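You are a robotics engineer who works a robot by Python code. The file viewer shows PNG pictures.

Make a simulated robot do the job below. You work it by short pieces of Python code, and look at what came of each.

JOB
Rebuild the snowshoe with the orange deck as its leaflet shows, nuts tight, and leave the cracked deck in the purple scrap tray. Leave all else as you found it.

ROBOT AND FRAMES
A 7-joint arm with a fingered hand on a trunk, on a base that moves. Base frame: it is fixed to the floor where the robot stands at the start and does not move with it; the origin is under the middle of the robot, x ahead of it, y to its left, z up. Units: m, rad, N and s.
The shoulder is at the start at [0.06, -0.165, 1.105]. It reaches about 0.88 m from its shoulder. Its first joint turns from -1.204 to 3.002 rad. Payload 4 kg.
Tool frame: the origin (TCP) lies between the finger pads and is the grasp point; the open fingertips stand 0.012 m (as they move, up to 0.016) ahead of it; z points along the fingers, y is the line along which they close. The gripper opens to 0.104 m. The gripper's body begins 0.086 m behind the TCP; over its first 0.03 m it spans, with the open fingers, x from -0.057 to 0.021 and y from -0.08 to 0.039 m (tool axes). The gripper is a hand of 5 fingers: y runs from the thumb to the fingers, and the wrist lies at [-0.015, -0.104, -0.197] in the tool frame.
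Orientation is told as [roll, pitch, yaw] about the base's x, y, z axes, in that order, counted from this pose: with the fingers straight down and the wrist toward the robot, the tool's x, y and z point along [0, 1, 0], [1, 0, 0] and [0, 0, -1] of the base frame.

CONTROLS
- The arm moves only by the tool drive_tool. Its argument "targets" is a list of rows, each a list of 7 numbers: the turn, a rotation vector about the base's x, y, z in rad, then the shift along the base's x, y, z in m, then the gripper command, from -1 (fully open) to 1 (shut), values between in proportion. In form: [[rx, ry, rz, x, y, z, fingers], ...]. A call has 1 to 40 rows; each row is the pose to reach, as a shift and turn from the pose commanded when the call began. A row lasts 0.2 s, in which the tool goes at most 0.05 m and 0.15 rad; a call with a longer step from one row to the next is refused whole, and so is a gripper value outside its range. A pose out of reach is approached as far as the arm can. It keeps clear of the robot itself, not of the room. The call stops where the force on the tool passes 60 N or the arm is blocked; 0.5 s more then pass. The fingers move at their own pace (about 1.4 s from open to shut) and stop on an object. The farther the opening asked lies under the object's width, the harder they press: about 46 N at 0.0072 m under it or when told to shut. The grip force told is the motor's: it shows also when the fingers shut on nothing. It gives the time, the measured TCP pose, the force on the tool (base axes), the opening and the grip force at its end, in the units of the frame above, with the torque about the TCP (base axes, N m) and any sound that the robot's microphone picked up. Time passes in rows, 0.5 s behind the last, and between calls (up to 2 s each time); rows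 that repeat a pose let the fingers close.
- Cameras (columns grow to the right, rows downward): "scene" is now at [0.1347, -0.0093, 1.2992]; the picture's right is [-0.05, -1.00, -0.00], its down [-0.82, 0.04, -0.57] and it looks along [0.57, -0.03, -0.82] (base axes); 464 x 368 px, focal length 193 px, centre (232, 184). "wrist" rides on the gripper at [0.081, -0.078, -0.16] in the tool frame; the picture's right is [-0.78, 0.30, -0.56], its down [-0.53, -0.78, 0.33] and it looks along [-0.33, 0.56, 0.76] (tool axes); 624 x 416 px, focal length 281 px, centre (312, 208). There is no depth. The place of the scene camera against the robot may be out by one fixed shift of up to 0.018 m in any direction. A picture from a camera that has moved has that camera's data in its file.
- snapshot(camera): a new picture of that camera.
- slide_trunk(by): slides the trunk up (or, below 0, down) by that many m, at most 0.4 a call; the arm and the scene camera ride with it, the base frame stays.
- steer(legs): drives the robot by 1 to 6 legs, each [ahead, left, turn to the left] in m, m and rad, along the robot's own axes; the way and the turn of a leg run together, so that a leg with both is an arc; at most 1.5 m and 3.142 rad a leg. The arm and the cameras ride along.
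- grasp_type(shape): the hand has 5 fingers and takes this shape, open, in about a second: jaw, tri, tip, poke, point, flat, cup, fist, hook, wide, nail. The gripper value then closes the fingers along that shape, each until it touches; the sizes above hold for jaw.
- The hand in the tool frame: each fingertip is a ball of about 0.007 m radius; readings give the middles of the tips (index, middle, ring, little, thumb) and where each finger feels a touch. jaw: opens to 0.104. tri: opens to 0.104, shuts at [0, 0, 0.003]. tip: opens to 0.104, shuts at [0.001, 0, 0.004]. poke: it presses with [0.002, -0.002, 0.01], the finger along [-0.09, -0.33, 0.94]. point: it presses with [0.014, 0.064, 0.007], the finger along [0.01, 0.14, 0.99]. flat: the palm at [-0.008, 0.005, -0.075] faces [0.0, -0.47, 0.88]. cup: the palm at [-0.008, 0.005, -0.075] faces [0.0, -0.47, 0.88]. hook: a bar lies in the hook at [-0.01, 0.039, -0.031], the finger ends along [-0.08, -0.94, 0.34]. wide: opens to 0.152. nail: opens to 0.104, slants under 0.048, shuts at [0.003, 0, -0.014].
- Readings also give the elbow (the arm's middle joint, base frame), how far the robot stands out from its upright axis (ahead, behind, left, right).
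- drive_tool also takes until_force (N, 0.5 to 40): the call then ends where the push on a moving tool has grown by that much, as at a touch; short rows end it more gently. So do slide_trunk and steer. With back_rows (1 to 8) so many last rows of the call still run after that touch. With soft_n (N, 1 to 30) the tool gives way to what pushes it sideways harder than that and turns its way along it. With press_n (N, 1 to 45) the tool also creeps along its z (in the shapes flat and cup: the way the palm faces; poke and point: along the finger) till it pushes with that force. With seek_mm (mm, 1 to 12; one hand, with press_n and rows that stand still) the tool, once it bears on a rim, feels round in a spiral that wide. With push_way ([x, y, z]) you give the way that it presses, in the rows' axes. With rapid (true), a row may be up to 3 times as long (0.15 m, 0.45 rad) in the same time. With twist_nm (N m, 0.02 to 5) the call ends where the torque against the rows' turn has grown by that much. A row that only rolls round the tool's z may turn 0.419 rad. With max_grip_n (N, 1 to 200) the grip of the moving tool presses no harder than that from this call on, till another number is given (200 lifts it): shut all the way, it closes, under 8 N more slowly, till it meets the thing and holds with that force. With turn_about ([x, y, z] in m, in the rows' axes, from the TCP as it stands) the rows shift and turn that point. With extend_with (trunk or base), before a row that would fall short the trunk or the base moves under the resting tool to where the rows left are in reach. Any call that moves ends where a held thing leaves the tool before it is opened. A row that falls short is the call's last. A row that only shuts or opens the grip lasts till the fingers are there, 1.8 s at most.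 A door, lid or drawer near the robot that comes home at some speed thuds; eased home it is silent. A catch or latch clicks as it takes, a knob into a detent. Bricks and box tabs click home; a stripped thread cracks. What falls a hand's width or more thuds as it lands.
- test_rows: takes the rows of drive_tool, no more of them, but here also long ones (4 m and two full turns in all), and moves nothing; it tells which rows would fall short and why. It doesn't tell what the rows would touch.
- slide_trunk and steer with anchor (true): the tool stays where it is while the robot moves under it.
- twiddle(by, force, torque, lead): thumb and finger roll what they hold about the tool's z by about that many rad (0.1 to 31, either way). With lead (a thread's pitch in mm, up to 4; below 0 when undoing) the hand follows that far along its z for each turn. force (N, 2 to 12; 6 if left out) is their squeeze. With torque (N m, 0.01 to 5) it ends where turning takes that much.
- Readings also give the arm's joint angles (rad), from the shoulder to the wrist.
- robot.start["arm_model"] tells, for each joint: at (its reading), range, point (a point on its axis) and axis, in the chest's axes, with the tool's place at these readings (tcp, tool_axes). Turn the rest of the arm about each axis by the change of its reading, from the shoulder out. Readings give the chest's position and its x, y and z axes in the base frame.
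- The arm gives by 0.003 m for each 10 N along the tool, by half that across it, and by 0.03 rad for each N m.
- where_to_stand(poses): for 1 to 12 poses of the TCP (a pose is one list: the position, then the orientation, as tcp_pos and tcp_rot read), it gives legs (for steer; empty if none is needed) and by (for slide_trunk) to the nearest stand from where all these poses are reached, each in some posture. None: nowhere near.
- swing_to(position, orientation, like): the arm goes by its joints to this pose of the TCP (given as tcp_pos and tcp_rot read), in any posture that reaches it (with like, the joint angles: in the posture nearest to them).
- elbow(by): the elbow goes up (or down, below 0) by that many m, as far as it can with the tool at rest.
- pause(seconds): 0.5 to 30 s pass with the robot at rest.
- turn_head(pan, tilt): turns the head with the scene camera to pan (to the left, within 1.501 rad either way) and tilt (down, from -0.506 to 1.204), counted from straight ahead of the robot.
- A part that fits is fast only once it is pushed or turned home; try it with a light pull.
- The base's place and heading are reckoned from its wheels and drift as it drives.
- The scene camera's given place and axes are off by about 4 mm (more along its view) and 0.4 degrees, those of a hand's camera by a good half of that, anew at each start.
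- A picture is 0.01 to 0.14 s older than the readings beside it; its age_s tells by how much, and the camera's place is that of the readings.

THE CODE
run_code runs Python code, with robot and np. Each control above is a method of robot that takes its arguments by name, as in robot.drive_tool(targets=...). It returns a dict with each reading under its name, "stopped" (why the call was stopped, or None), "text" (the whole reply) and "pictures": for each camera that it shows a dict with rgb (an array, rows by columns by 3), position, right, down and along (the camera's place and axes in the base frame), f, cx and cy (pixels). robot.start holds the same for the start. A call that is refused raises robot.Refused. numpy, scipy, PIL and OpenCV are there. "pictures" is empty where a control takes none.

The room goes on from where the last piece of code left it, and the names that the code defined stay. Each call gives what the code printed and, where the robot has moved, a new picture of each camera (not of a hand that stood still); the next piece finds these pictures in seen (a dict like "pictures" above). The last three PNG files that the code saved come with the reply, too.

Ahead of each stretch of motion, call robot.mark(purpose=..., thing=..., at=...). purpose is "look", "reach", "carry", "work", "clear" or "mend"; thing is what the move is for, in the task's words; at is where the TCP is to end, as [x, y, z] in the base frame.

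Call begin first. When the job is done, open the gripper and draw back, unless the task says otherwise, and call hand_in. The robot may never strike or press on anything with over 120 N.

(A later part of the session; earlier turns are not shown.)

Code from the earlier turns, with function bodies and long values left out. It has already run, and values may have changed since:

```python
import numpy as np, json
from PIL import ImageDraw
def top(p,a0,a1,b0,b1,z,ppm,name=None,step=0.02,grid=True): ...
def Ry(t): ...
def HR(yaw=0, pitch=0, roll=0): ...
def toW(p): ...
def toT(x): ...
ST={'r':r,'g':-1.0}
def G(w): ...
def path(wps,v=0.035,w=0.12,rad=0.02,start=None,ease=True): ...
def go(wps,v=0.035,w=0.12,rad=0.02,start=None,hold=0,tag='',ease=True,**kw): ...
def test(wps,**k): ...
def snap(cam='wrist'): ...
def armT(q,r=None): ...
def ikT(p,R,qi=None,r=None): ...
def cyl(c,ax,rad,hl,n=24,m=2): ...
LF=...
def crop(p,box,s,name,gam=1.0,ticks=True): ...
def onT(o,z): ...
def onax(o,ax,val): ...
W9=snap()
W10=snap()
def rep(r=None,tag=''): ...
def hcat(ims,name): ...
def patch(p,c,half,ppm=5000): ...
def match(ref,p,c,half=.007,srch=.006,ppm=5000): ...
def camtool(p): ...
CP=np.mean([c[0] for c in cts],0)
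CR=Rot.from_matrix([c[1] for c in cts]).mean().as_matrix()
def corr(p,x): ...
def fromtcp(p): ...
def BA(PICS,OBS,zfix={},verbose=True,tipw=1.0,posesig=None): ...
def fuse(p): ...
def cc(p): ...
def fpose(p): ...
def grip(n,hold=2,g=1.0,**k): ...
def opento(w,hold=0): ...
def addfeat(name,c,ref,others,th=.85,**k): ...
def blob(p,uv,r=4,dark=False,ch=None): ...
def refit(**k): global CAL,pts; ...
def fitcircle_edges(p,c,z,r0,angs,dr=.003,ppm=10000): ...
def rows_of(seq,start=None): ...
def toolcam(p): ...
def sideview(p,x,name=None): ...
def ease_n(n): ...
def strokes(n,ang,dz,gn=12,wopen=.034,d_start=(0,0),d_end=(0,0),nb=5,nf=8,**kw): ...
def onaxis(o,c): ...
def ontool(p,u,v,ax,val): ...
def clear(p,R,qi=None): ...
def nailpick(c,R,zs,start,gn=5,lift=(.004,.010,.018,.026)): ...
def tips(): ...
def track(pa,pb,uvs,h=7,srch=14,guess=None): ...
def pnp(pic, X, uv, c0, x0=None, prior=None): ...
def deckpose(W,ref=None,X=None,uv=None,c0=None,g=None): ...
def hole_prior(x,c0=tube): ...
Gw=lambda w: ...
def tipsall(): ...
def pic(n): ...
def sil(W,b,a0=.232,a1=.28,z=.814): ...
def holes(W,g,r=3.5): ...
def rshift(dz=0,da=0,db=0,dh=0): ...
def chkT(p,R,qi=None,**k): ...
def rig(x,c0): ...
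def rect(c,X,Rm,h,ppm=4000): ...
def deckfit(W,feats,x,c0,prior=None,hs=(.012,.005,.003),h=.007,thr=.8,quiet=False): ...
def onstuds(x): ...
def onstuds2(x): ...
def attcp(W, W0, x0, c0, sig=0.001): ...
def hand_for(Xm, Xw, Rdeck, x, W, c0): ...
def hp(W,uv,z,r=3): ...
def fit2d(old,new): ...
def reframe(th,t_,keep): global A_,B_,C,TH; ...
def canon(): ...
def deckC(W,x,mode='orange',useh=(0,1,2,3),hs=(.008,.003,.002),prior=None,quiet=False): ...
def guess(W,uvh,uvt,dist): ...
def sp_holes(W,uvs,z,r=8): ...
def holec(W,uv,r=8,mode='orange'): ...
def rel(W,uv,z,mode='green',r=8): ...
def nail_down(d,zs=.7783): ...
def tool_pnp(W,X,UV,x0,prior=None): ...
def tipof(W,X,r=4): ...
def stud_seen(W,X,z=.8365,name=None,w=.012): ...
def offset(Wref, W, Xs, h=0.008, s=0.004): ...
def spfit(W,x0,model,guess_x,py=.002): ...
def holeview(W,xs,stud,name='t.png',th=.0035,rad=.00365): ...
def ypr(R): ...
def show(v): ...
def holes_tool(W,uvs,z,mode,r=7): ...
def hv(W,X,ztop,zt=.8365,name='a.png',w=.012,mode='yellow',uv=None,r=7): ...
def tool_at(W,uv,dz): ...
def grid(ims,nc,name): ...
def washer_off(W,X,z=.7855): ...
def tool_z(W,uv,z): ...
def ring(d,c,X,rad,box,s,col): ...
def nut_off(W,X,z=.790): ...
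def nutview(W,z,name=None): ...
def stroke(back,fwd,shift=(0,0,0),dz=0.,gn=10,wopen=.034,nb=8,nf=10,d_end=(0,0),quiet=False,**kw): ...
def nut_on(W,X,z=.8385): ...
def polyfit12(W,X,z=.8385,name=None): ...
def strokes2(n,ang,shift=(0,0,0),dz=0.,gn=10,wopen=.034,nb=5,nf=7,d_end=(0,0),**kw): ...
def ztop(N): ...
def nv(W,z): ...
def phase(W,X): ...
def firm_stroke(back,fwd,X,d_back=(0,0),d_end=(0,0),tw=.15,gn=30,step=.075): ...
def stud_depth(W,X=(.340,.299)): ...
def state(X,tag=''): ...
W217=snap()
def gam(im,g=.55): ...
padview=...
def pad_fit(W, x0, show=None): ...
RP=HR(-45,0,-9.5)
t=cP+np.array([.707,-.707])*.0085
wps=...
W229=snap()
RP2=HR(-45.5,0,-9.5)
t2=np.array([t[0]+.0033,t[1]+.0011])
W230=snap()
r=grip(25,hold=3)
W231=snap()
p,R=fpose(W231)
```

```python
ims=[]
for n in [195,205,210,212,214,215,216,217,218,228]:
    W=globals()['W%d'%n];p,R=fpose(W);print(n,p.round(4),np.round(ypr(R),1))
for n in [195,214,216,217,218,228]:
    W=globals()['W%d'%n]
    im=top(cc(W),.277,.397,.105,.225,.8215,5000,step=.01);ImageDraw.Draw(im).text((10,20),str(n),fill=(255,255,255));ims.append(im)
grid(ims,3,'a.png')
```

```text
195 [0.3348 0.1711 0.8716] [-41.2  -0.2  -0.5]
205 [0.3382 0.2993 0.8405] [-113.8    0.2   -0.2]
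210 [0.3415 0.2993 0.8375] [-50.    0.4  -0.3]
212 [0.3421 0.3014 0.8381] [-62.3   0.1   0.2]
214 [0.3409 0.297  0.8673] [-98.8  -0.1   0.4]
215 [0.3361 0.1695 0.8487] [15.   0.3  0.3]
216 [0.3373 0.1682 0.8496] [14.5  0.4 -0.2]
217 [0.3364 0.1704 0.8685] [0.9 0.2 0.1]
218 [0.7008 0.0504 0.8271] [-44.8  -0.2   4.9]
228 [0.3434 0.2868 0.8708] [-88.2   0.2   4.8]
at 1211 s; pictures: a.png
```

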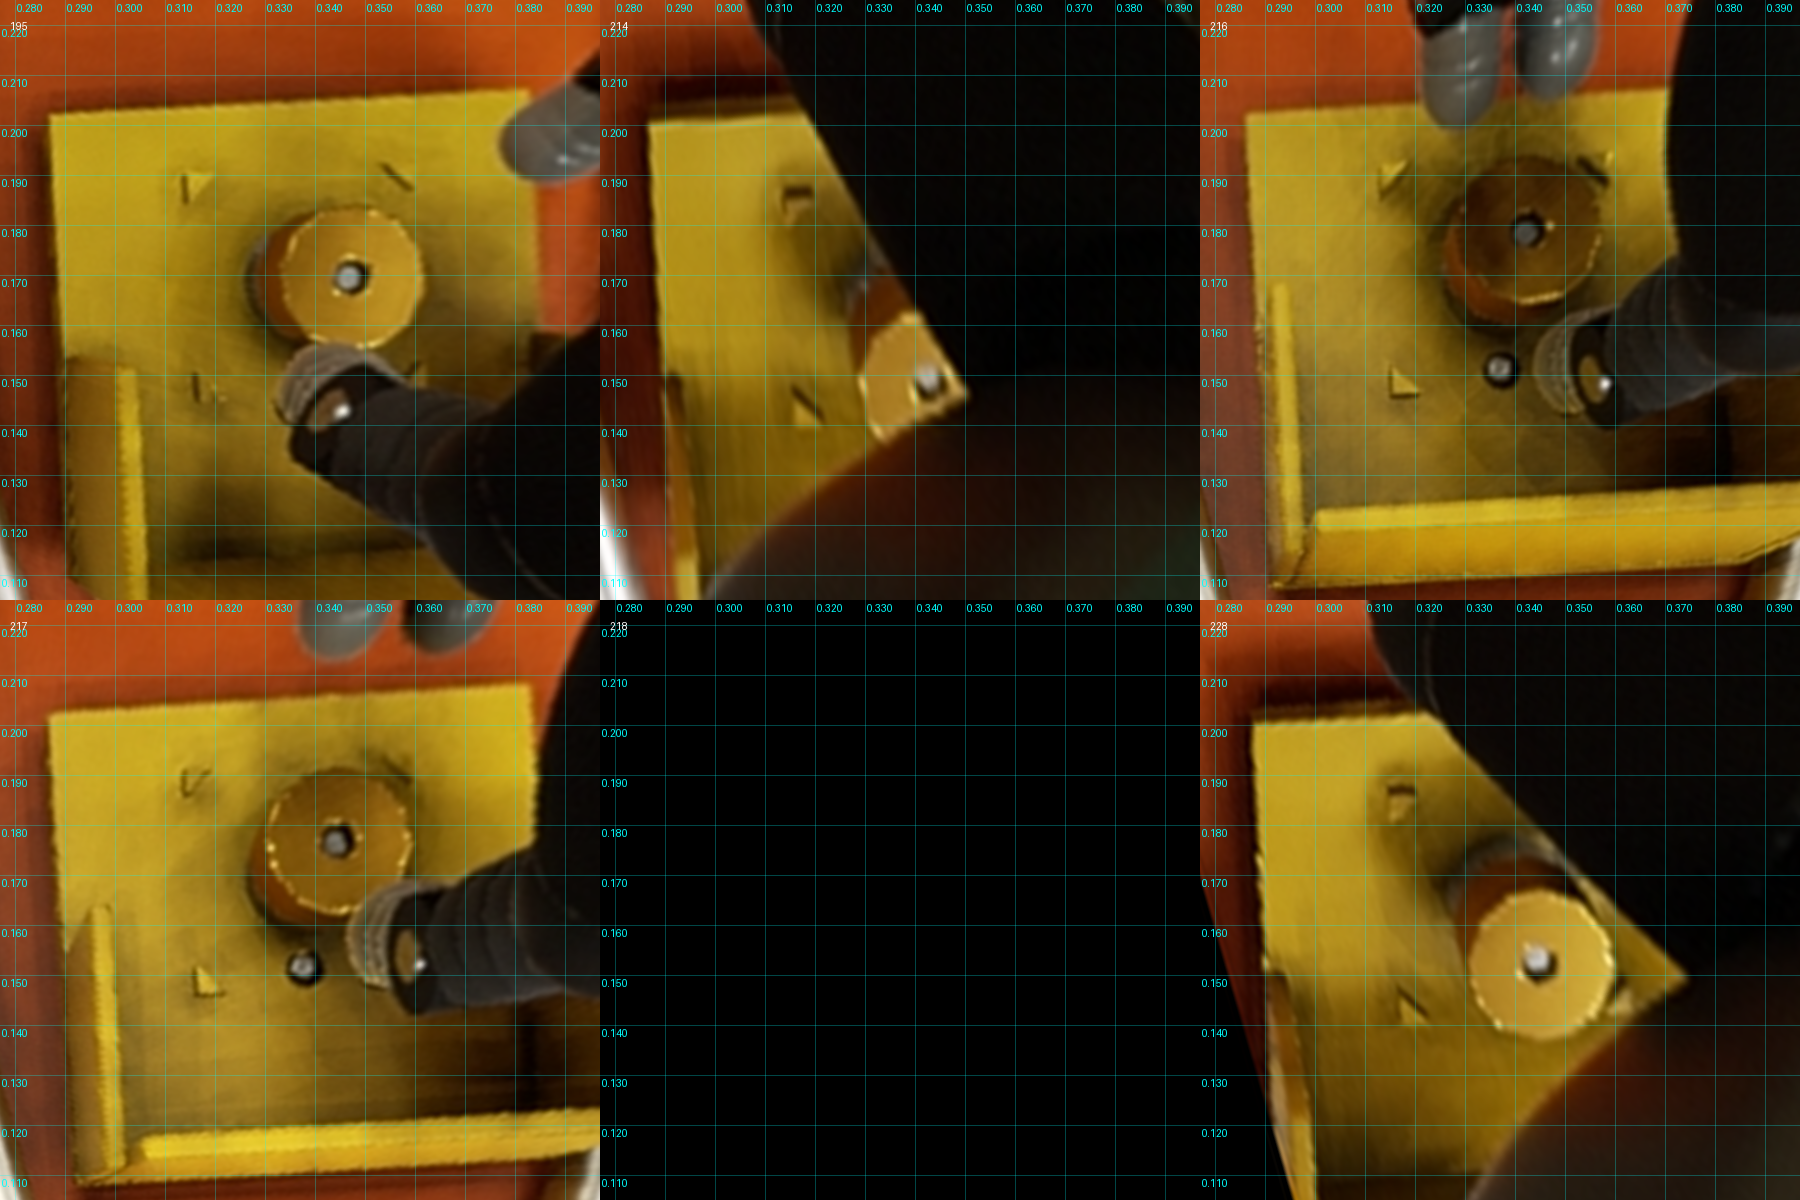

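```python
top(cc(W217),.277,.397,.105,.225,.8215,10000,'a.png',step=.01)
top(cc(W217),.297,.377,.13,.21,.825,15000,'b.png',step=.01)
ims=[]
for n in [8,9,10]:
    W=globals()['W%d'%n];p,R=fpose(W);print(n,p.round(4),np.round(ypr(R),1))
    ims.append(crop(W,(100,100,500,416),1.6,None,gam=.8))
grid(ims,3,'c.png')
```

```text
8 [0.3342 0.1612 0.9124] [ 89.8   0.2 -10.3]
9 [0.3329 0.1772 0.8352] [89.9  0.4 -9.8]
10 [0.3357 0.1778 0.8365] [ 89.8   0.  -10.2]
at 1211 s; pictures: a.png, b.png, c.png
```

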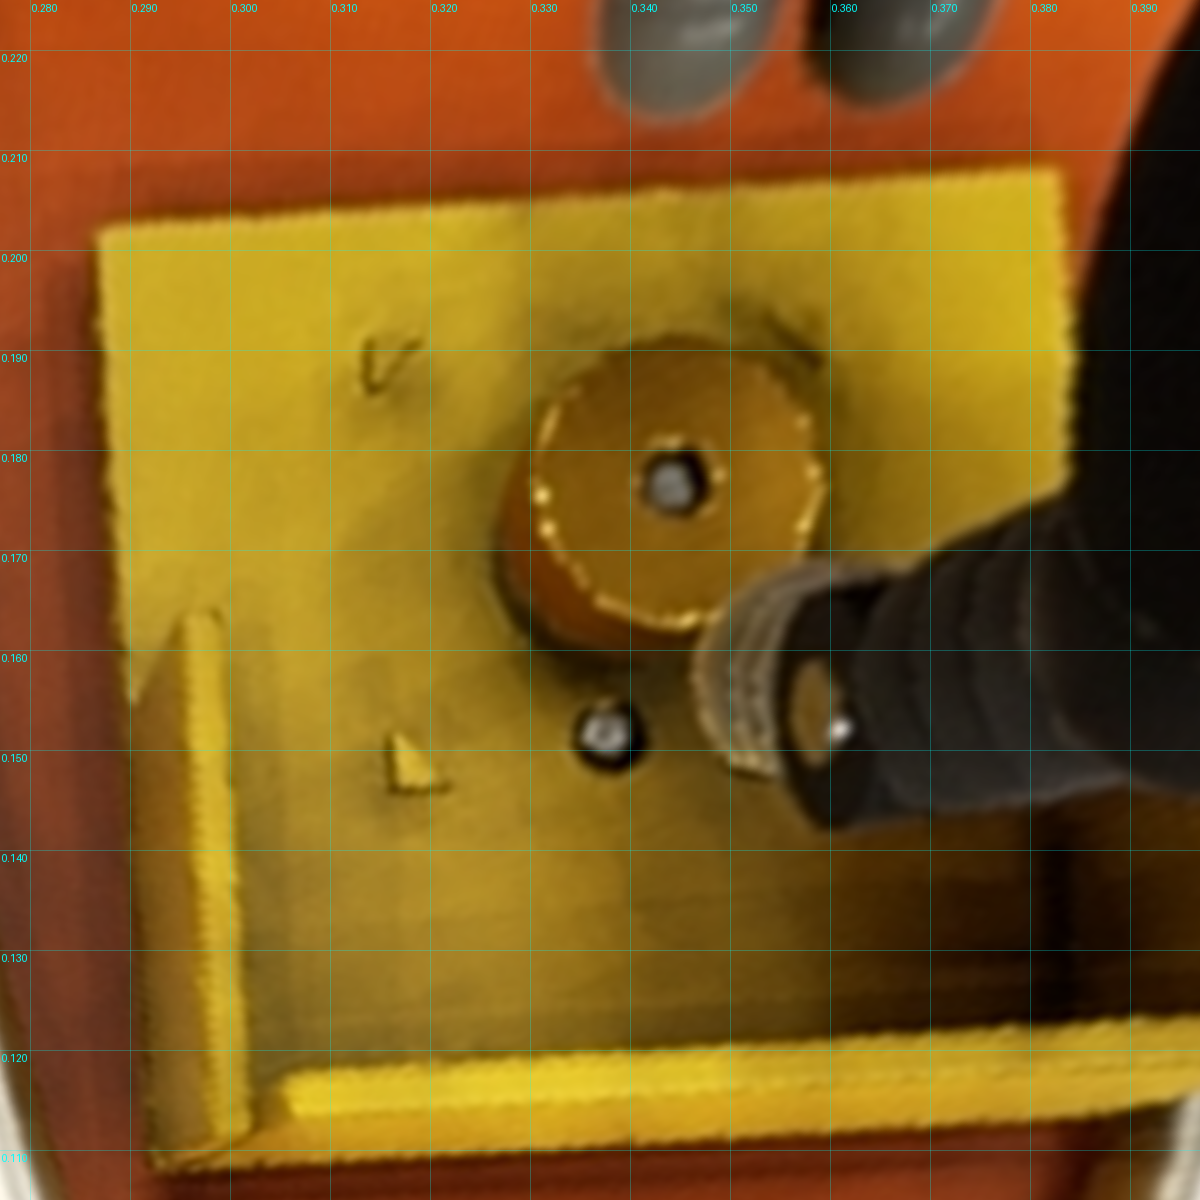

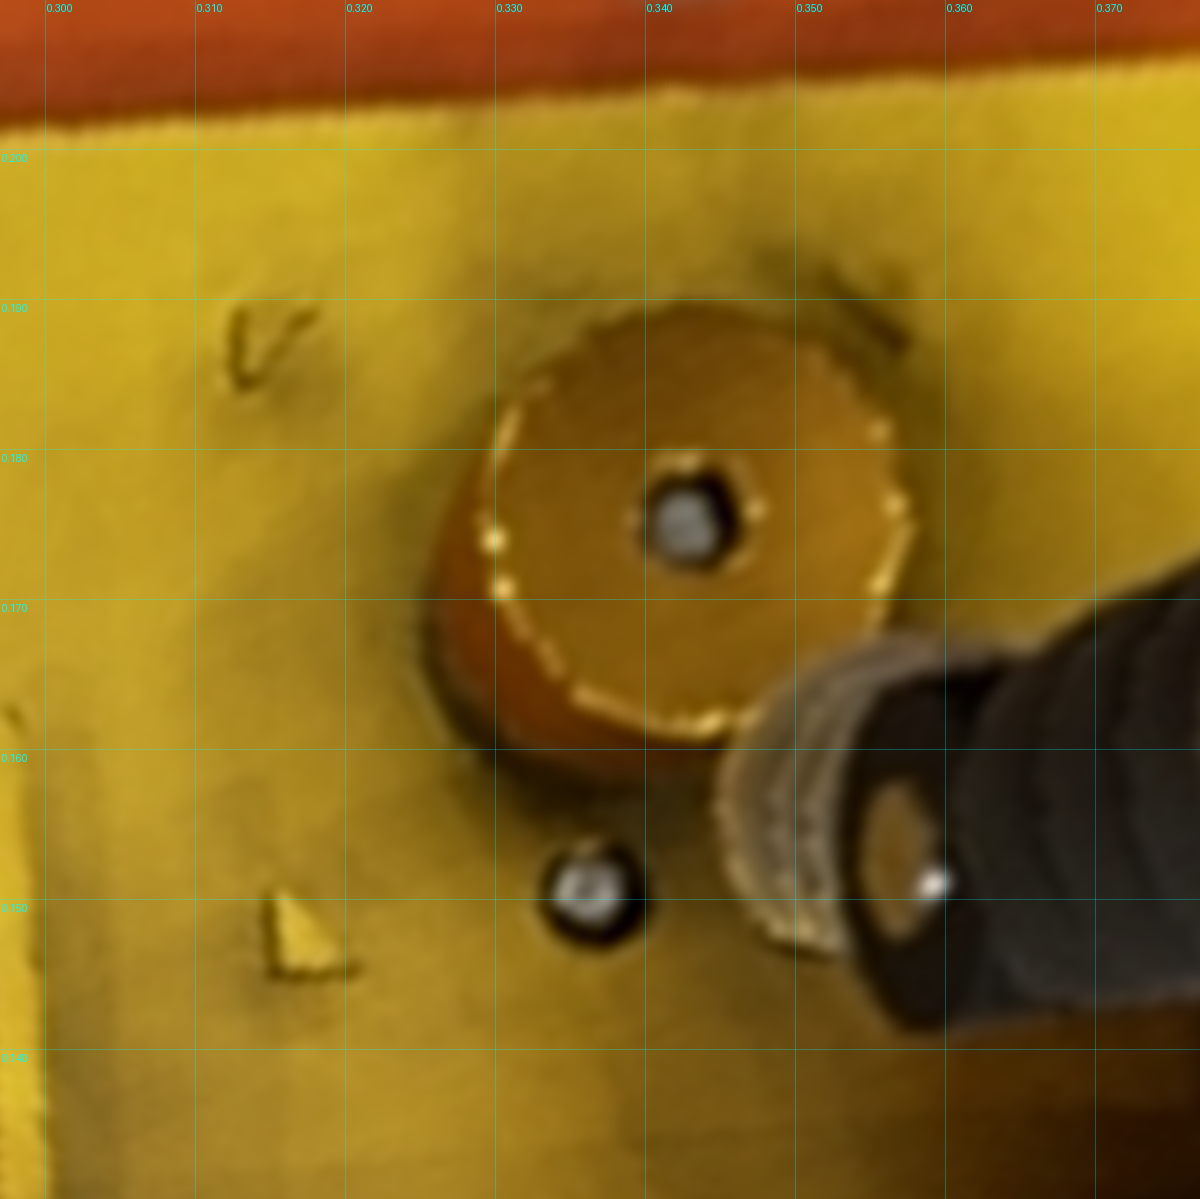

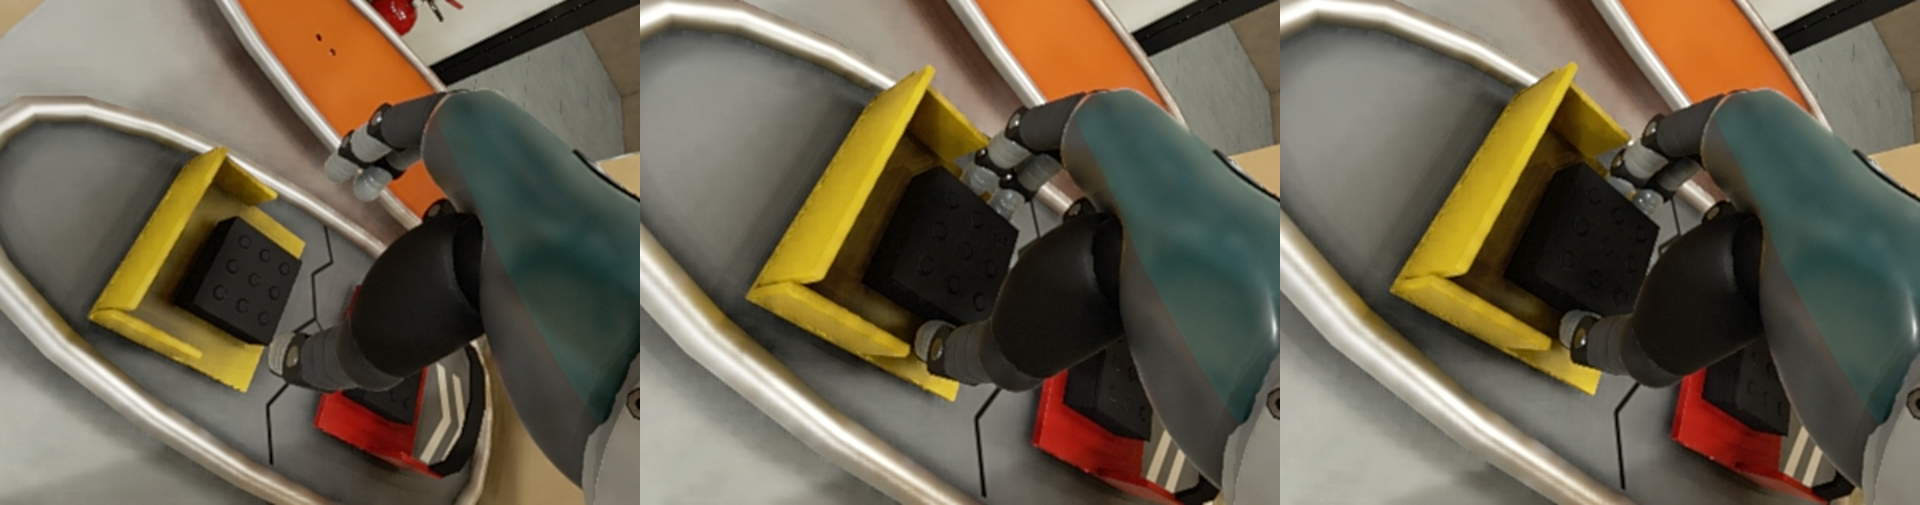

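```python
RH=HR(94.4,0,-9.4)
wps=[([t2[0]-.002,t2[1],.83],RP2,None),([.74,.03,.875],HR(-42,0,-9.4),None),([.56,.035,.895],HR(-10,0,-9.4),None),([.42,.06,.905],HR(40,0,-9.4),None),([.345,.145,.90],HR(86,0,-9.4),None),([.3365,.176,.885],RH,None)]
seq=path(wps,v=.034,w=.12)
q=None
for p,R,g in seq+[(np.array([.3365,.176,z]),RH,1) for z in (.86,.836)]:
    c=clear(p,R,q);q=np.array(c['q']);print(p.round(3),round(ypr(R)[0]),c)
test(wps+[([.3365,.176,.835],RH,None)],v=.034,w=.12)
print(W10['r']['joint angles'] if 'r' in W10 else None, W10['r']['elbow'],W10['r']['chest position'],W10['r']['robot x, y, heading'])
```

```text
[0.792 0.037 0.809] -46 {'err': 0.0, 'leaf': 0.091, 'slab': 0.346, 'q': [0.36, 1.52, -1.18, 1.59, 0.46, -0.7, 1.62], 'm': 0.93}
[0.782 0.035 0.837] -45 {'err': 0.0, 'leaf': 0.108, 'slab': 0.334, 'q': [0.37, 1.59, -1.17, 1.68, 0.5, -0.74, 1.61], 'm': 0.83}
[0.759 0.032 0.858] -43 {'err': 0.0, 'leaf': 0.124, 'slab': 0.331, 'q': [0.38, 1.64, -1.16, 1.8, 0.49, -0.78, 1.62], 'm': 0.71}
[0.732 0.031 0.874] -41 {'err': 0.0, 'leaf': 0.139, 'slab': 0.333, 'q': [0.39, 1.68, -1.15, 1.91, 0.47, -0.83, 1.63], 'm': 0.61}
[0.701 0.031 0.879] -35 {'err': 0.0, 'leaf': 0.151, 'slab': 0.344, 'q': [0.39, 1.69, -1.15, 2.0, 0.41, -0.83, 1.62], 'm': 0.52}
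[0.669 0.032 0.883] -29 {'err': 0.0, 'leaf': 0.164, 'slab': 0.355, 'q': [0.38, 1.69, -1.15, 2.07, 0.36, -0.85, 1.6], 'm': 0.44}
[0.637 0.033 0.886] -24 {'err': 0.0, 'leaf': 0.176, 'slab': 0.364, 'q': [0.38, 1.68, -1.15, 2.14, 0.31, -0.87, 1.57], 'm': 0.37}
[0.605 0.034 0.89 ] -18 {'err': 0.0, 'leaf': 0.188, 'slab': 0.373, 'q': [0.38, 1.67, -1.14, 2.21, 0.28, -0.89, 1.52], 'm': 0.31}
[0.573 0.035 0.893] -12 {'err': 0.0, 'leaf': 0.195, 'slab': 0.375, 'q': [0.38, 1.64, -1.13, 2.26, 0.26, -0.91, 1.46], 'm': 0.25}
[0.549 0.037 0.896] -6 {'err': 0.0, 'leaf': 0.197, 'slab': 0.374, 'q': [0.38, 1.62, -1.12, 2.3, 0.24, -0.89, 1.39], 'm': 0.22}
[0.531 0.04  0.897] 0 {'err': 0.0, 'leaf': 0.197, 'slab': 0.371, 'q': [0.38, 1.6, -1.11, 2.31, 0.25, -0.85, 1.29], 'm': 0.21}
[0.513 0.043 0.898] 7 {'err': 0.0, 'leaf': 0.196, 'slab': 0.368, 'q': [0.38, 1.59, -1.1, 2.32, 0.26, -0.81, 1.19], 'm': 0.2}
[0.494 0.047 0.9  ] 14 {'err': 0.0, 'leaf': 0.194, 'slab': 0.364, 'q': [0.39, 1.56, -1.09, 2.32, 0.3, -0.76, 1.07], 'm': 0.19}
[0.476 0.05  0.901] 20 {'err': 0.0, 'leaf': 0.19, 'slab': 0.36, 'q': [0.4, 1.54, -1.09, 2.32, 0.35, -0.73, 0.94], 'm': 0.19}
[0.458 0.053 0.902] 26 {'err': 0.0, 'leaf': 0.186, 'slab': 0.355, 'q': [0.43, 1.51, -1.08, 2.32, 0.42, -0.7, 0.79], 'm': 0.2}
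[0.44  0.057 0.904] 33 {'err': 0.0, 'leaf': 0.18, 'slab': 0.349, 'q': [0.46, 1.48, -1.09, 2.31, 0.51, -0.67, 0.63], 'm': 0.2}
[0.422 0.061 0.905] 40 {'err': 0.0, 'leaf': 0.173, 'slab': 0.341, 'q': [0.5, 1.44, -1.1, 2.3, 0.62, -0.66, 0.45], 'm': 0.22}
[0.41  0.071 0.904] 46 {'err': 0.0, 'leaf': 0.16, 'slab': 0.329, 'q': [0.55, 1.39, -1.12, 2.25, 0.76, -0.64, 0.24], 'm': 0.26}
[0.399 0.083 0.904] 53 {'err': 0.0, 'leaf': 0.145, 'slab': 0.314, 'q': [0.61, 1.35, -1.14, 2.2, 0.93, -0.64, 0.01], 'm': 0.31}
[0.389 0.095 0.903] 59 {'err': 0.0, 'leaf': 0.13, 'slab': 0.299, 'q': [0.67, 1.3, -1.15, 2.14, 1.09, -0.65, -0.21], 'm': 0.37}
[0.378 0.107 0.902] 66 {'err': 0.0, 'leaf': 0.115, 'slab': 0.279, 'q': [0.71, 1.24, -1.16, 2.08, 1.24, -0.68, -0.43], 'm': 0.44}
[0.368 0.119 0.902] 72 {'err': 0.0, 'leaf': 0.103, 'slab': 0.258, 'q': [0.75, 1.18, -1.16, 2.01, 1.37, -0.73, -0.62], 'm': 0.5}
[0.357 0.131 0.901] 79 {'err': 0.0, 'leaf': 0.092, 'slab': 0.237, 'q': [0.78, 1.12, -1.16, 1.94, 1.48, -0.8, -0.8], 'm': 0.58}
[0.347 0.145 0.899] 85 {'err': 0.0, 'leaf': 0.083, 'slab': 0.214, 'q': [0.81, 1.05, -1.15, 1.85, 1.57, -0.87, -0.96], 'm': 0.66}
[0.339 0.166 0.89 ] 92 {'err': 0.0, 'leaf': 0.06, 'slab': 0.188, 'q': [0.84, 0.96, -1.15, 1.72, 1.64, -0.96, -1.14], 'm': 0.79}
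[0.336 0.176 0.885] 94 {'err': 0.0, 'leaf': 0.047, 'slab': 0.177, 'q': [0.85, 0.92, -1.15, 1.66, 1.67, -0.99, -1.22], 'm': 0.86}
[0.336 0.176 0.86 ] 94 {'err': 0.0, 'leaf': 0.035, 'slab': 0.191, 'q': [0.82, 0.9, -1.16, 1.61, 1.67, -0.96, -1.26], 'm': 0.9}
[0.336 0.176 0.836] 94 {'err': 0.0, 'leaf': 0.024, 'slab': 0.206, 'q': [0.79, 0.87, -1.17, 1.56, 1.67, -0.93, -1.31], 'm': 0.95}
every row is in reach
fingertips at the last pose, as now bent (base frame): [[0.685, -0.143, 0.83], [0.681, -0.127, 0.833], [0.714, -0.115, 0.903], [0.713, -0.105, 0.909], [0.743, -0.123, 0.832]]
[0.48, 0.74, -0.7, 1.585, 1.379, -1.117, -1.243] [0.9944, -0.3925, 1.0555] [0.6504, -0.6439, 1.2793] [0.6472, -0.6468, 1.732]
at 1211 s; pictures: scene, wrist
```

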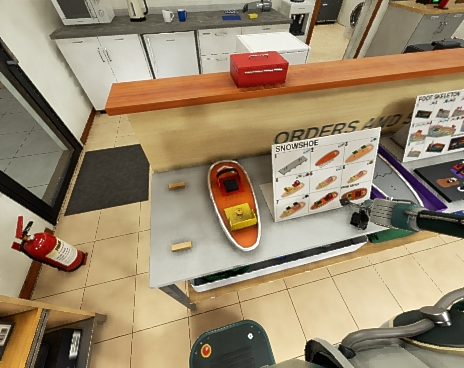

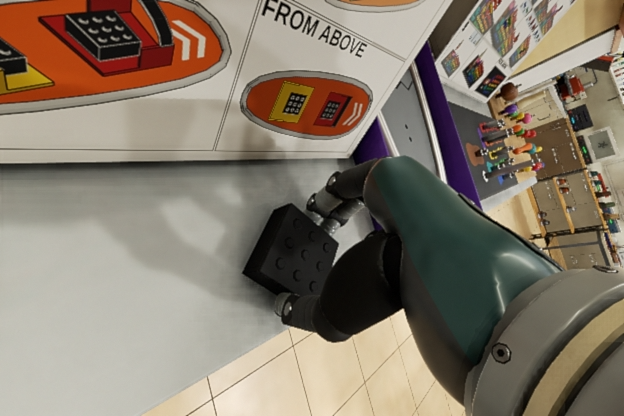

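```python
def clear2(p,R,qi):
    q,e=ikT(p,R,qi);pts,axs=armT(q)
    parts=dict(j6=cyl(pts[5],axs[5],.034,.04,m=4),fore=cyl((pts[5]+pts[3])/2,axs[4],.034,.16,m=17),j7=cyl(pts[6],axs[6],.036,.04,m=4),cam=cyl(np.array(p)+R@CP,R@CR[:,2],.025,.02))
    o={}
    for k,b in parts.items():
        D=np.linalg.norm(b[:,None]-LF[None],axis=2);i,j=np.unravel_index(D.argmin(),D.shape);o[k]=(round(float(D.min()),3),LF[j].round(3).tolist())
    return q.round(2).tolist(),'elbow',pts[3].round(3).tolist(),o
print(clear2(np.array([.3357,.1778,.8365]),HR(89.8,0,-10.2),W10['r']['joint angles']))
for qi in [[0.79,0.87,-1.17,1.56,1.67,-0.93,-1.31],[0.64,0.8,-0.93,1.57,1.52,-1.02,-1.28],W10['r']['joint angles'],[0.3,0.7,-0.45,1.58,1.2,-1.2,-1.2]]:
    print(clear2(np.array([.3365,.176,.835]),RH,qi))
print(toT(np.array(ST['r']['elbow'])))
```

```text
([0.49, 0.74, -0.7, 1.6, 1.38, -1.13, -1.23], 'elbow', [0.586, -0.128, 1.048], {'j6': (0.032, [0.472, 0.23, 1.007]), 'fore': (0.063, [0.472, 0.221, 0.99]), 'j7': (0.043, [0.472, 0.211, 0.973]), 'cam': (0.108, [0.472, 0.177, 0.914])})
([0.79, 0.87, -1.17, 1.56, 1.67, -0.93, -1.31], 'elbow', [0.614, -0.092, 1.112], {'j6': (0.024, [0.472, 0.23, 1.007]), 'fore': (0.054, [0.472, 0.221, 0.99]), 'j7': (0.037, [0.472, 0.221, 0.99]), 'cam': (0.099, [0.472, 0.177, 0.914])})
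([0.64, 0.81, -0.93, 1.56, 1.54, -1.05, -1.3], 'elbow', [0.602, -0.107, 1.081], {'j6': (0.024, [0.472, 0.23, 1.007]), 'fore': (0.054, [0.472, 0.221, 0.99]), 'j7': (0.037, [0.472, 0.221, 0.99]), 'cam': (0.099, [0.472, 0.177, 0.914])})
([0.51, 0.73, -0.71, 1.56, 1.42, -1.18, -1.32], 'elbow', [0.583, -0.121, 1.049], {'j6': (0.024, [0.472, 0.23, 1.007]), 'fore': (0.055, [0.472, 0.221, 0.99]), 'j7': (0.037, [0.472, 0.221, 0.99]), 'cam': (0.099, [0.472, 0.177, 0.914])})
([0.42, 0.62, -0.51, 1.56, 1.3, -1.32, -1.35], 'elbow', [0.555, -0.133, 1.019], {'j6': (0.023, [0.472, 0.23, 1.007]), 'fore': (0.055, [0.472, 0.221, 0.99]), 'j7': (0.037, [0.472, 0.221, 0.99]), 'cam': (0.099, [0.472, 0.177, 0.914])})
[ 0.70364586 -0.2407514   1.233     ]
at 1211 s; pictures: none, as the robot has not moved
```

```python
robot.mark(purpose='carry',thing='heel pad',at=toW(np.array([.3365,.176,.836])).tolist())
r=go(wps,v=.034,w=.12)
r=go([([.3365,.176,.860],RH,None)],v=.006,start=ST['cmd'],hold=1,until_force=5)
W232=snap()
p,R=fpose(W232);print(p,ypr(R))
padview(W232,0.0062).save('a.png')
top(cc(W232),.277,.397,.105,.225,.8215,8000,'b.png',step=.01)
crop(W232,(100,100,500,416),4,'w.png',gam=.7)
tipsall()
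```

```text
p [0.3355 0.1767 0.8856] ypr [94.2  0.2 -9.3] F [-0.6 -0.4  0. ] M [0.   0.   0.02] w 0.0414 gf 24.8 q [0.89, 0.94, -1.19, 1.68, 1.69, -0.97, -1.2] {'touch': [[0.0079, 0.025, 0.0037], [-0.0091, 0.0244, 0.0035], None, None, [-0.0004, -0.0268, 0.0027]]}
 p [0.3357 0.1771 0.859 ] ypr [94.2  0.1 -9.5] F [-0.5  1.5  0.1] M [0.01 0.01 0.01] w 0.0414 gf 24.8 q [0.85, 0.91, -1.2, 1.63, 1.68, -0.94, -1.24] {'touch': [[0.0077, 0.0252, 0.0038], [-0.0092, 0.0259, 0.0035], None, None, [0.0001, -0.0271, 0.0028]]}
[0.33527953 0.17739543 0.85913272] [94.1  0.2 -9.4]
   tool [[0.0079, 0.0293, 0.0045], [-0.0089, 0.0286, 0.0039], [-0.0251, -0.0051, -0.0649], [-0.0004, -0.0318, 0.003]]
   table [[0.307, 0.168, 0.8533], [0.3065, 0.1844, 0.8567], [0.3399, 0.1916, 0.9271], [0.3674, 0.1803, 0.856]]
at 1218 s; pictures: scene, wrist, a.png, b.png, w.png
```

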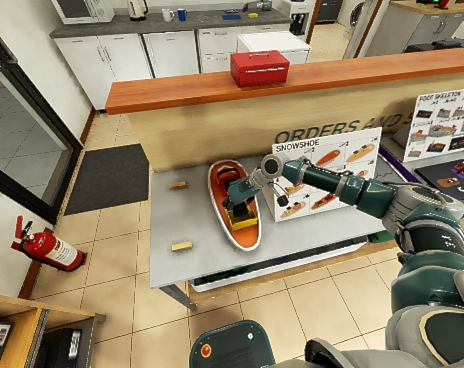

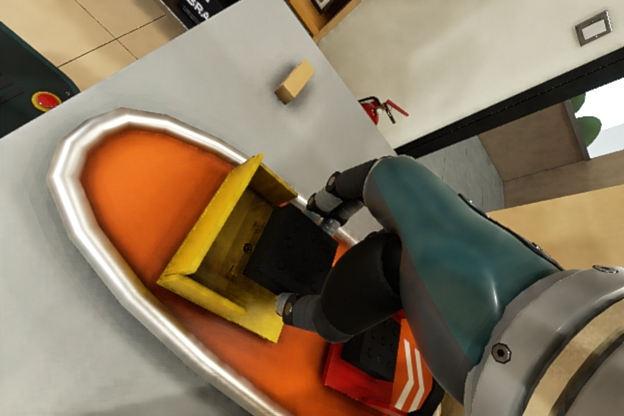

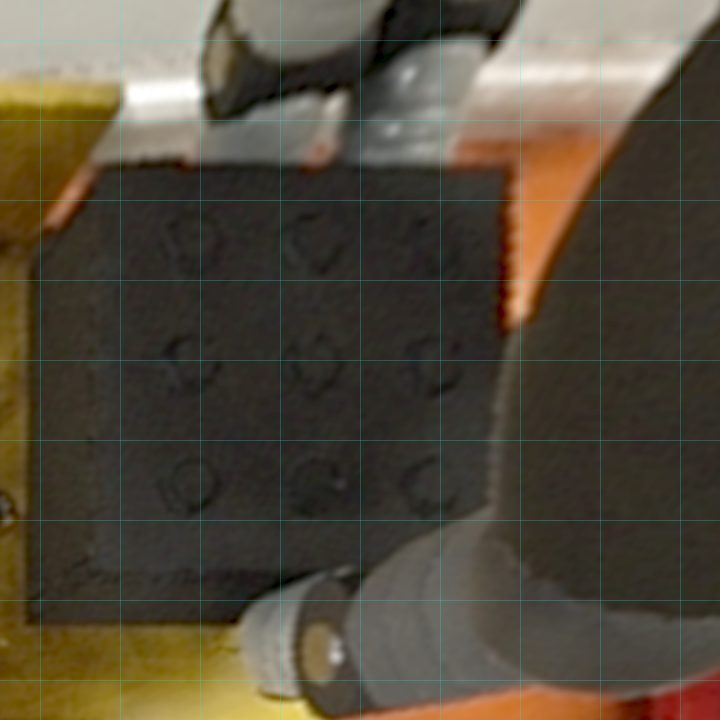

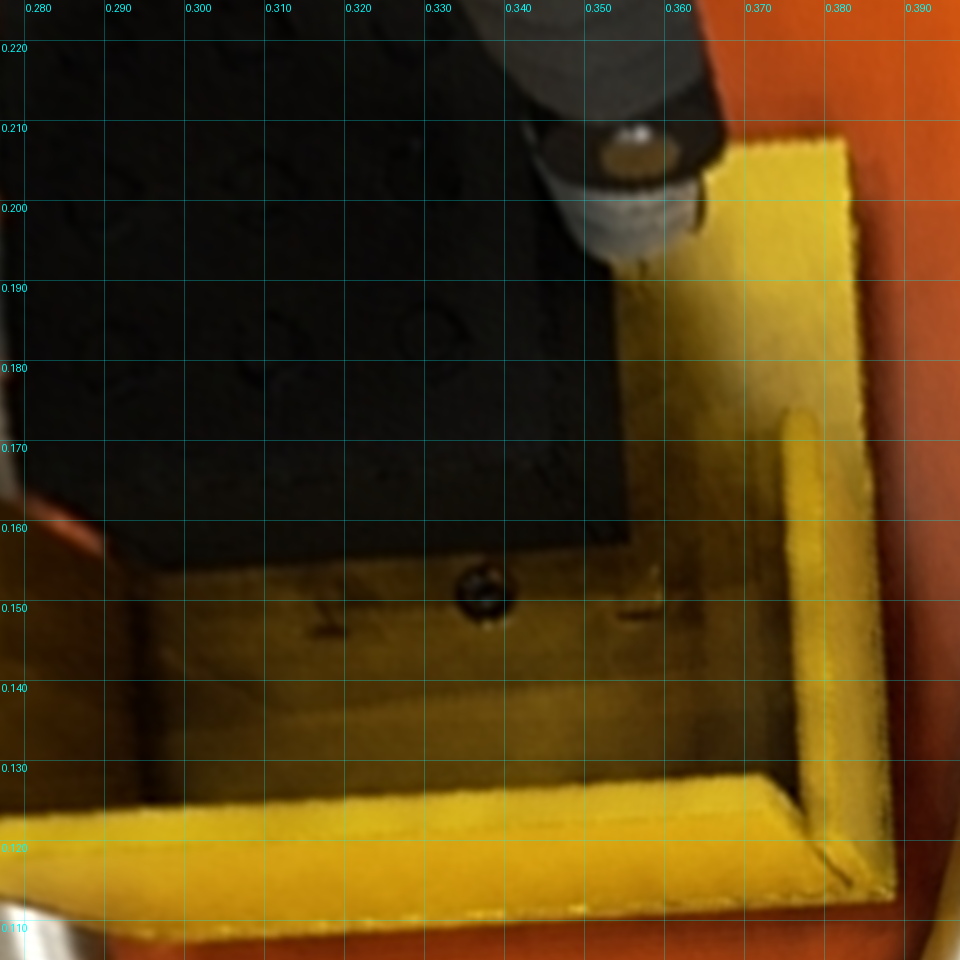

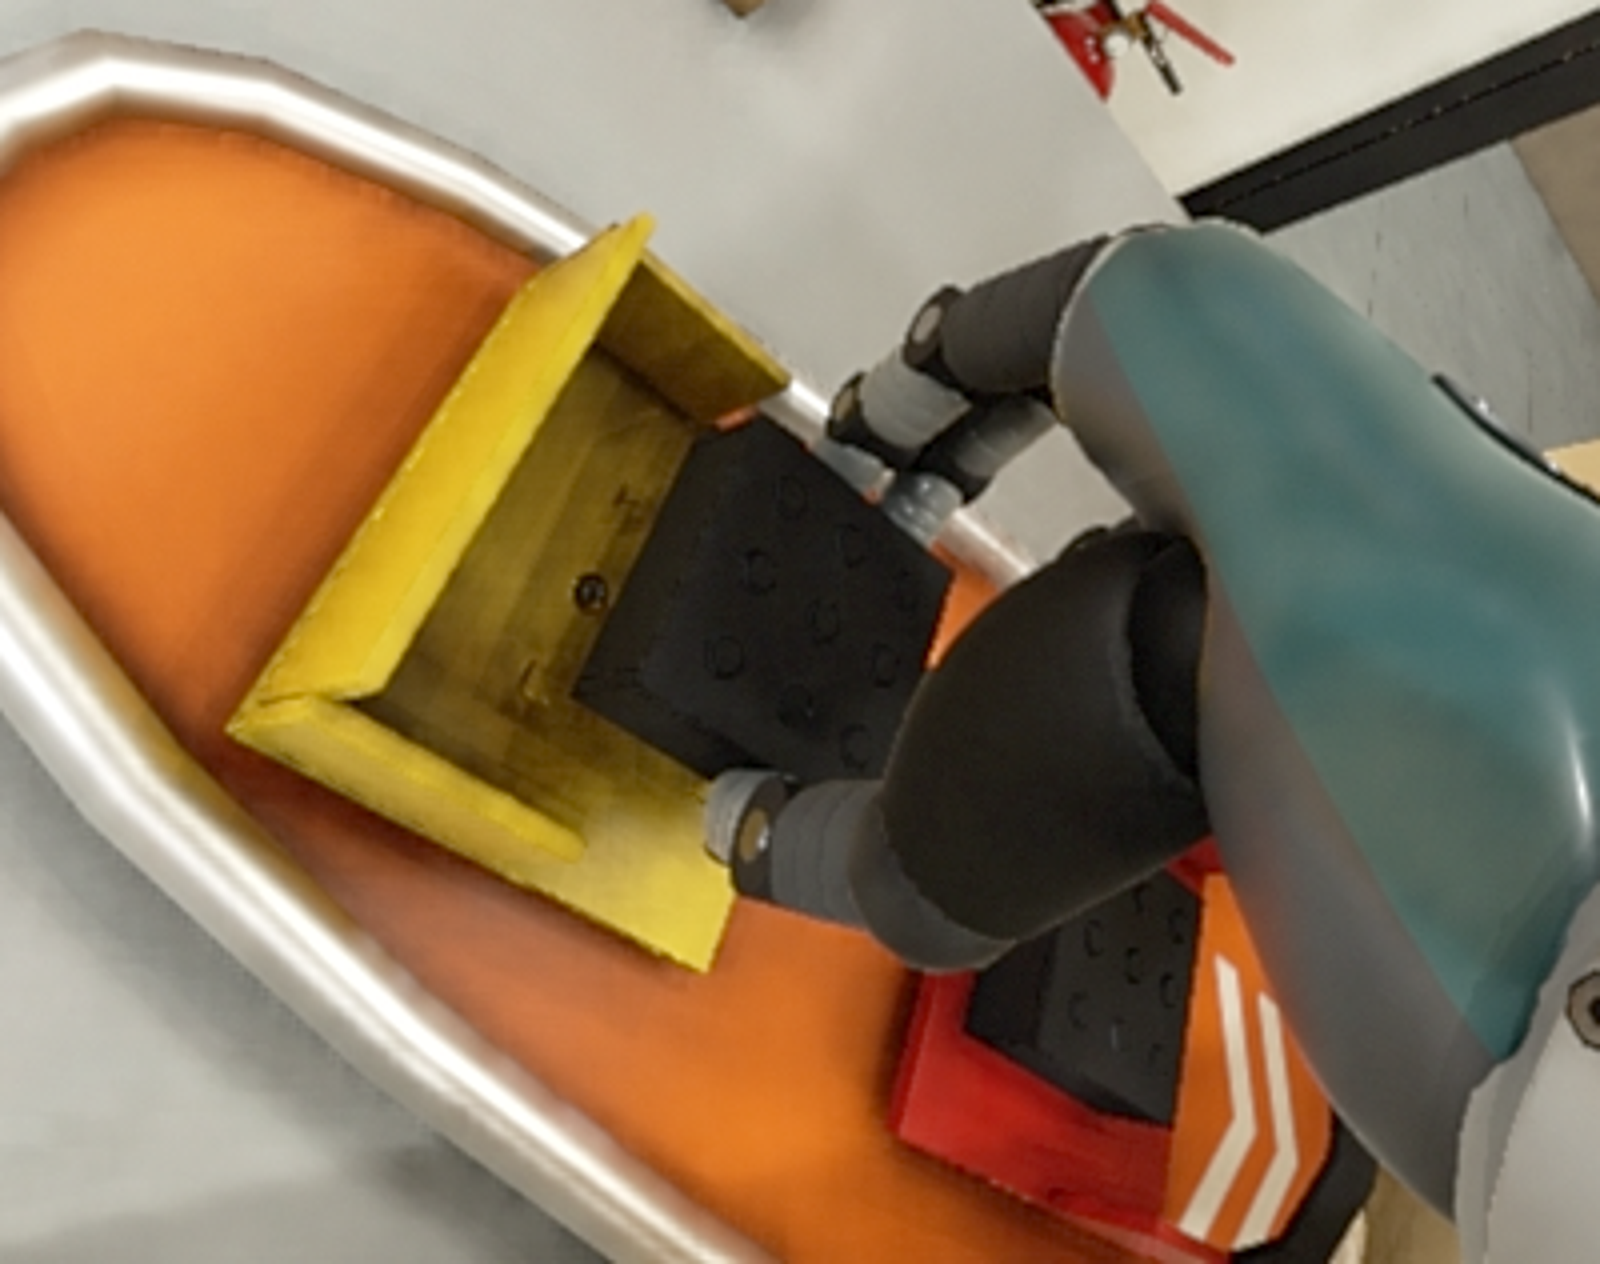

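```python
a=gam(np.asarray(top(cc(W10),.297,.397,.105,.215,.8215,8500,None,step=.01)),.6) if False else None
def tg(W,z,g=.55,box=(.297,.397,.105,.215),ppm=9000):
    c=dict(cc(W));c['rgb']=((np.asarray(c['rgb'])/255.)**g*255).astype('uint8');return top(c,*box,z,ppm,None,step=.01)
p,R=fpose(W232);zb=p[2]+.0062-.0215
grid([tg(W10,.8215),tg(W232,zb)],2,'a.png')
grid([tg(W9,.8215),tg(W232,.8215)],2,'b.png')
print(zb)
```

```text
0.843832720969581
at 1218 s; pictures: a.png, b.png
```

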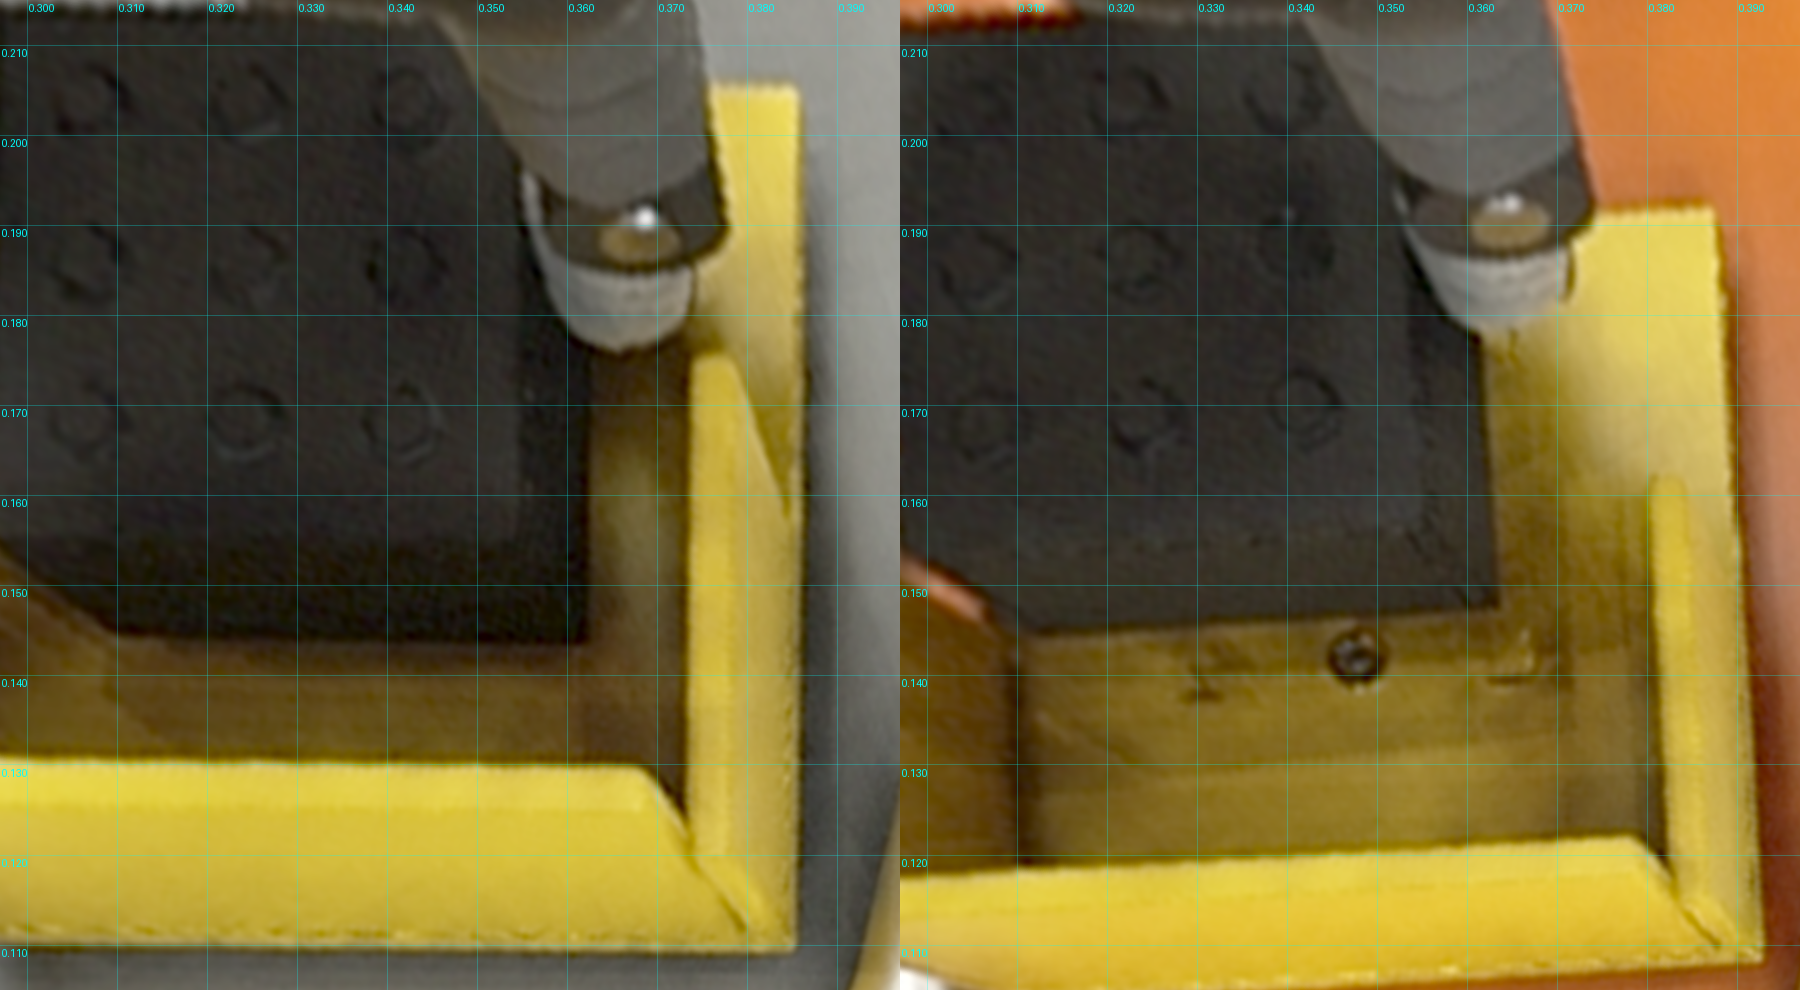

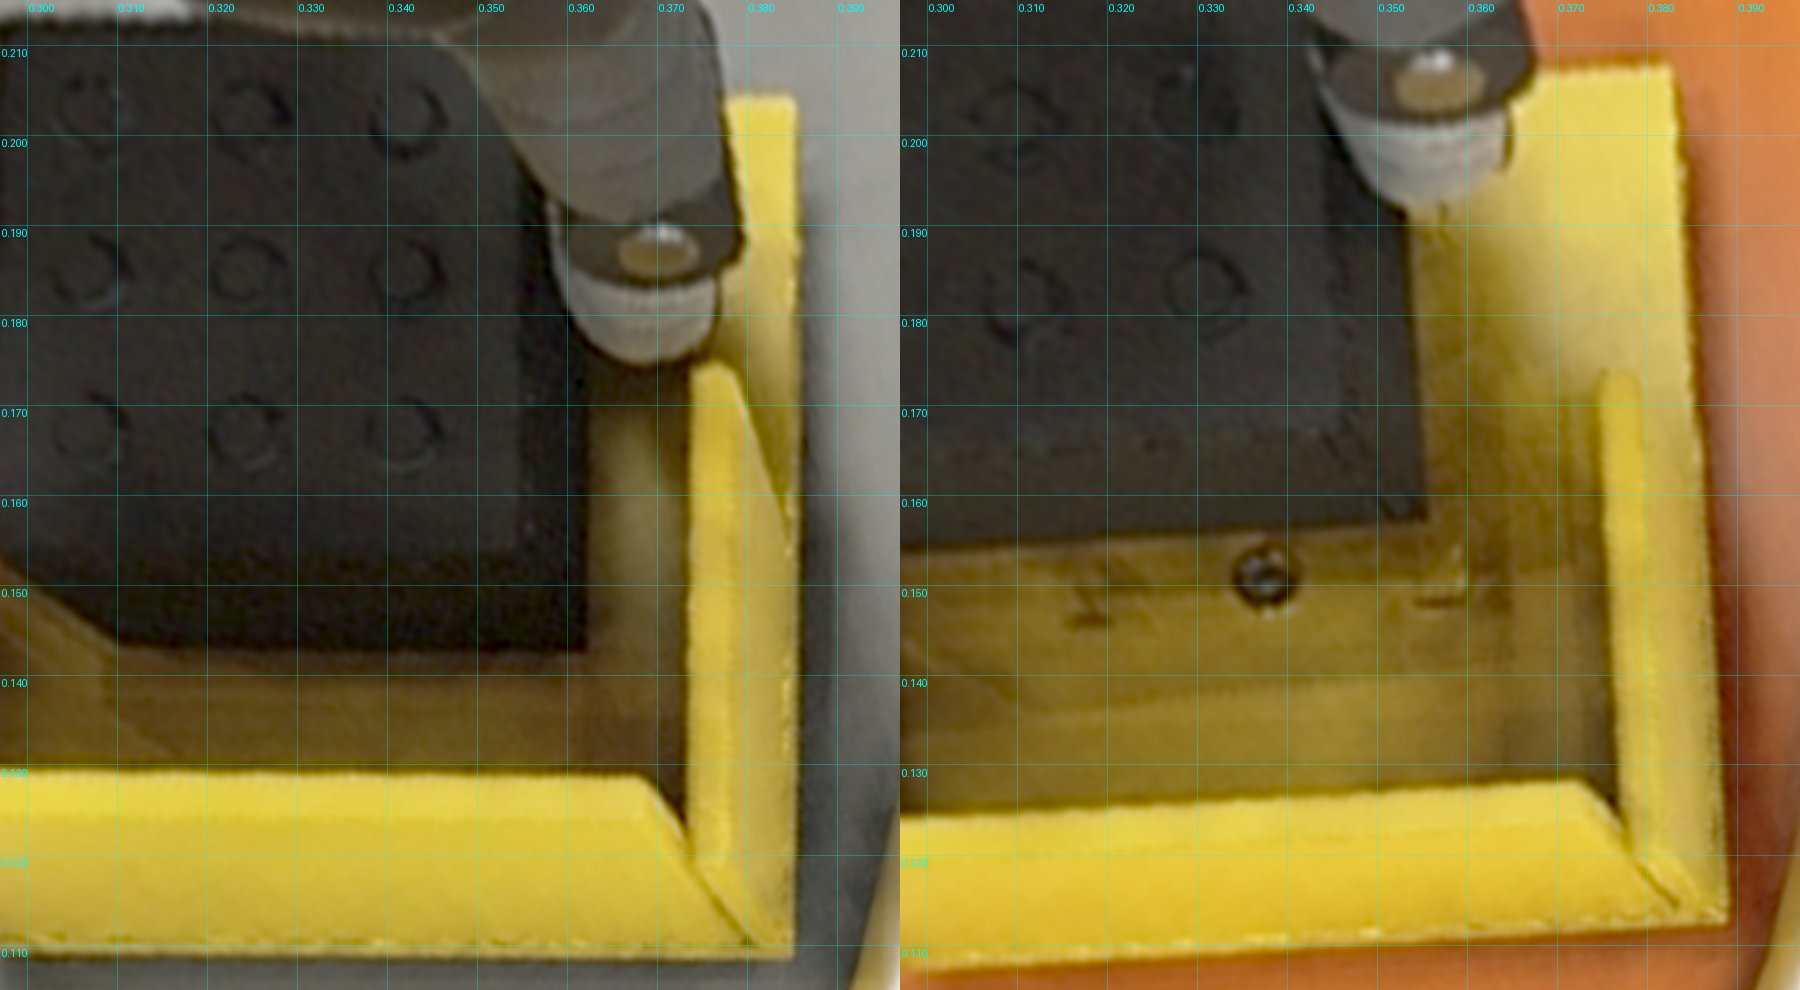

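```python
r=go([([.3365,.1736,.852],RH,None),([.3365,.1736,.8435],RH,None)],v=.004,rad=.003,start=ST['cmd'],hold=2,until_force=4)
W233=snap()
p,R=fpose(W233);print(p,ypr(R));zb=p[2]+.0062-.0215
grid([tg(W233,.8215),tg(W233,zb)],2,'a.png');print(zb)
```

```text
p [0.3356 0.1744 0.8439] ypr [94.2  0.1 -9.5] F [ 0.1 -0.1 -0.9] M [-0.   -0.01  0.  ] w 0.0404 gf 24.3 q [0.82, 0.9, -1.2, 1.61, 1.67, -0.92, -1.27] {'mean force': [0.24, 0.06, -0.01], 'touch': [[0.009, 0.0249, 0.0041], [-0.009, 0.025, 0.0037], None, None, [-0.0024, -0.0274, 0.0034]]}
[0.33576095 0.1741883  0.84364867] [94.1  0.1 -9.4]
0.8283486685676769
at 1220 s; pictures: scene, wrist, a.png
```

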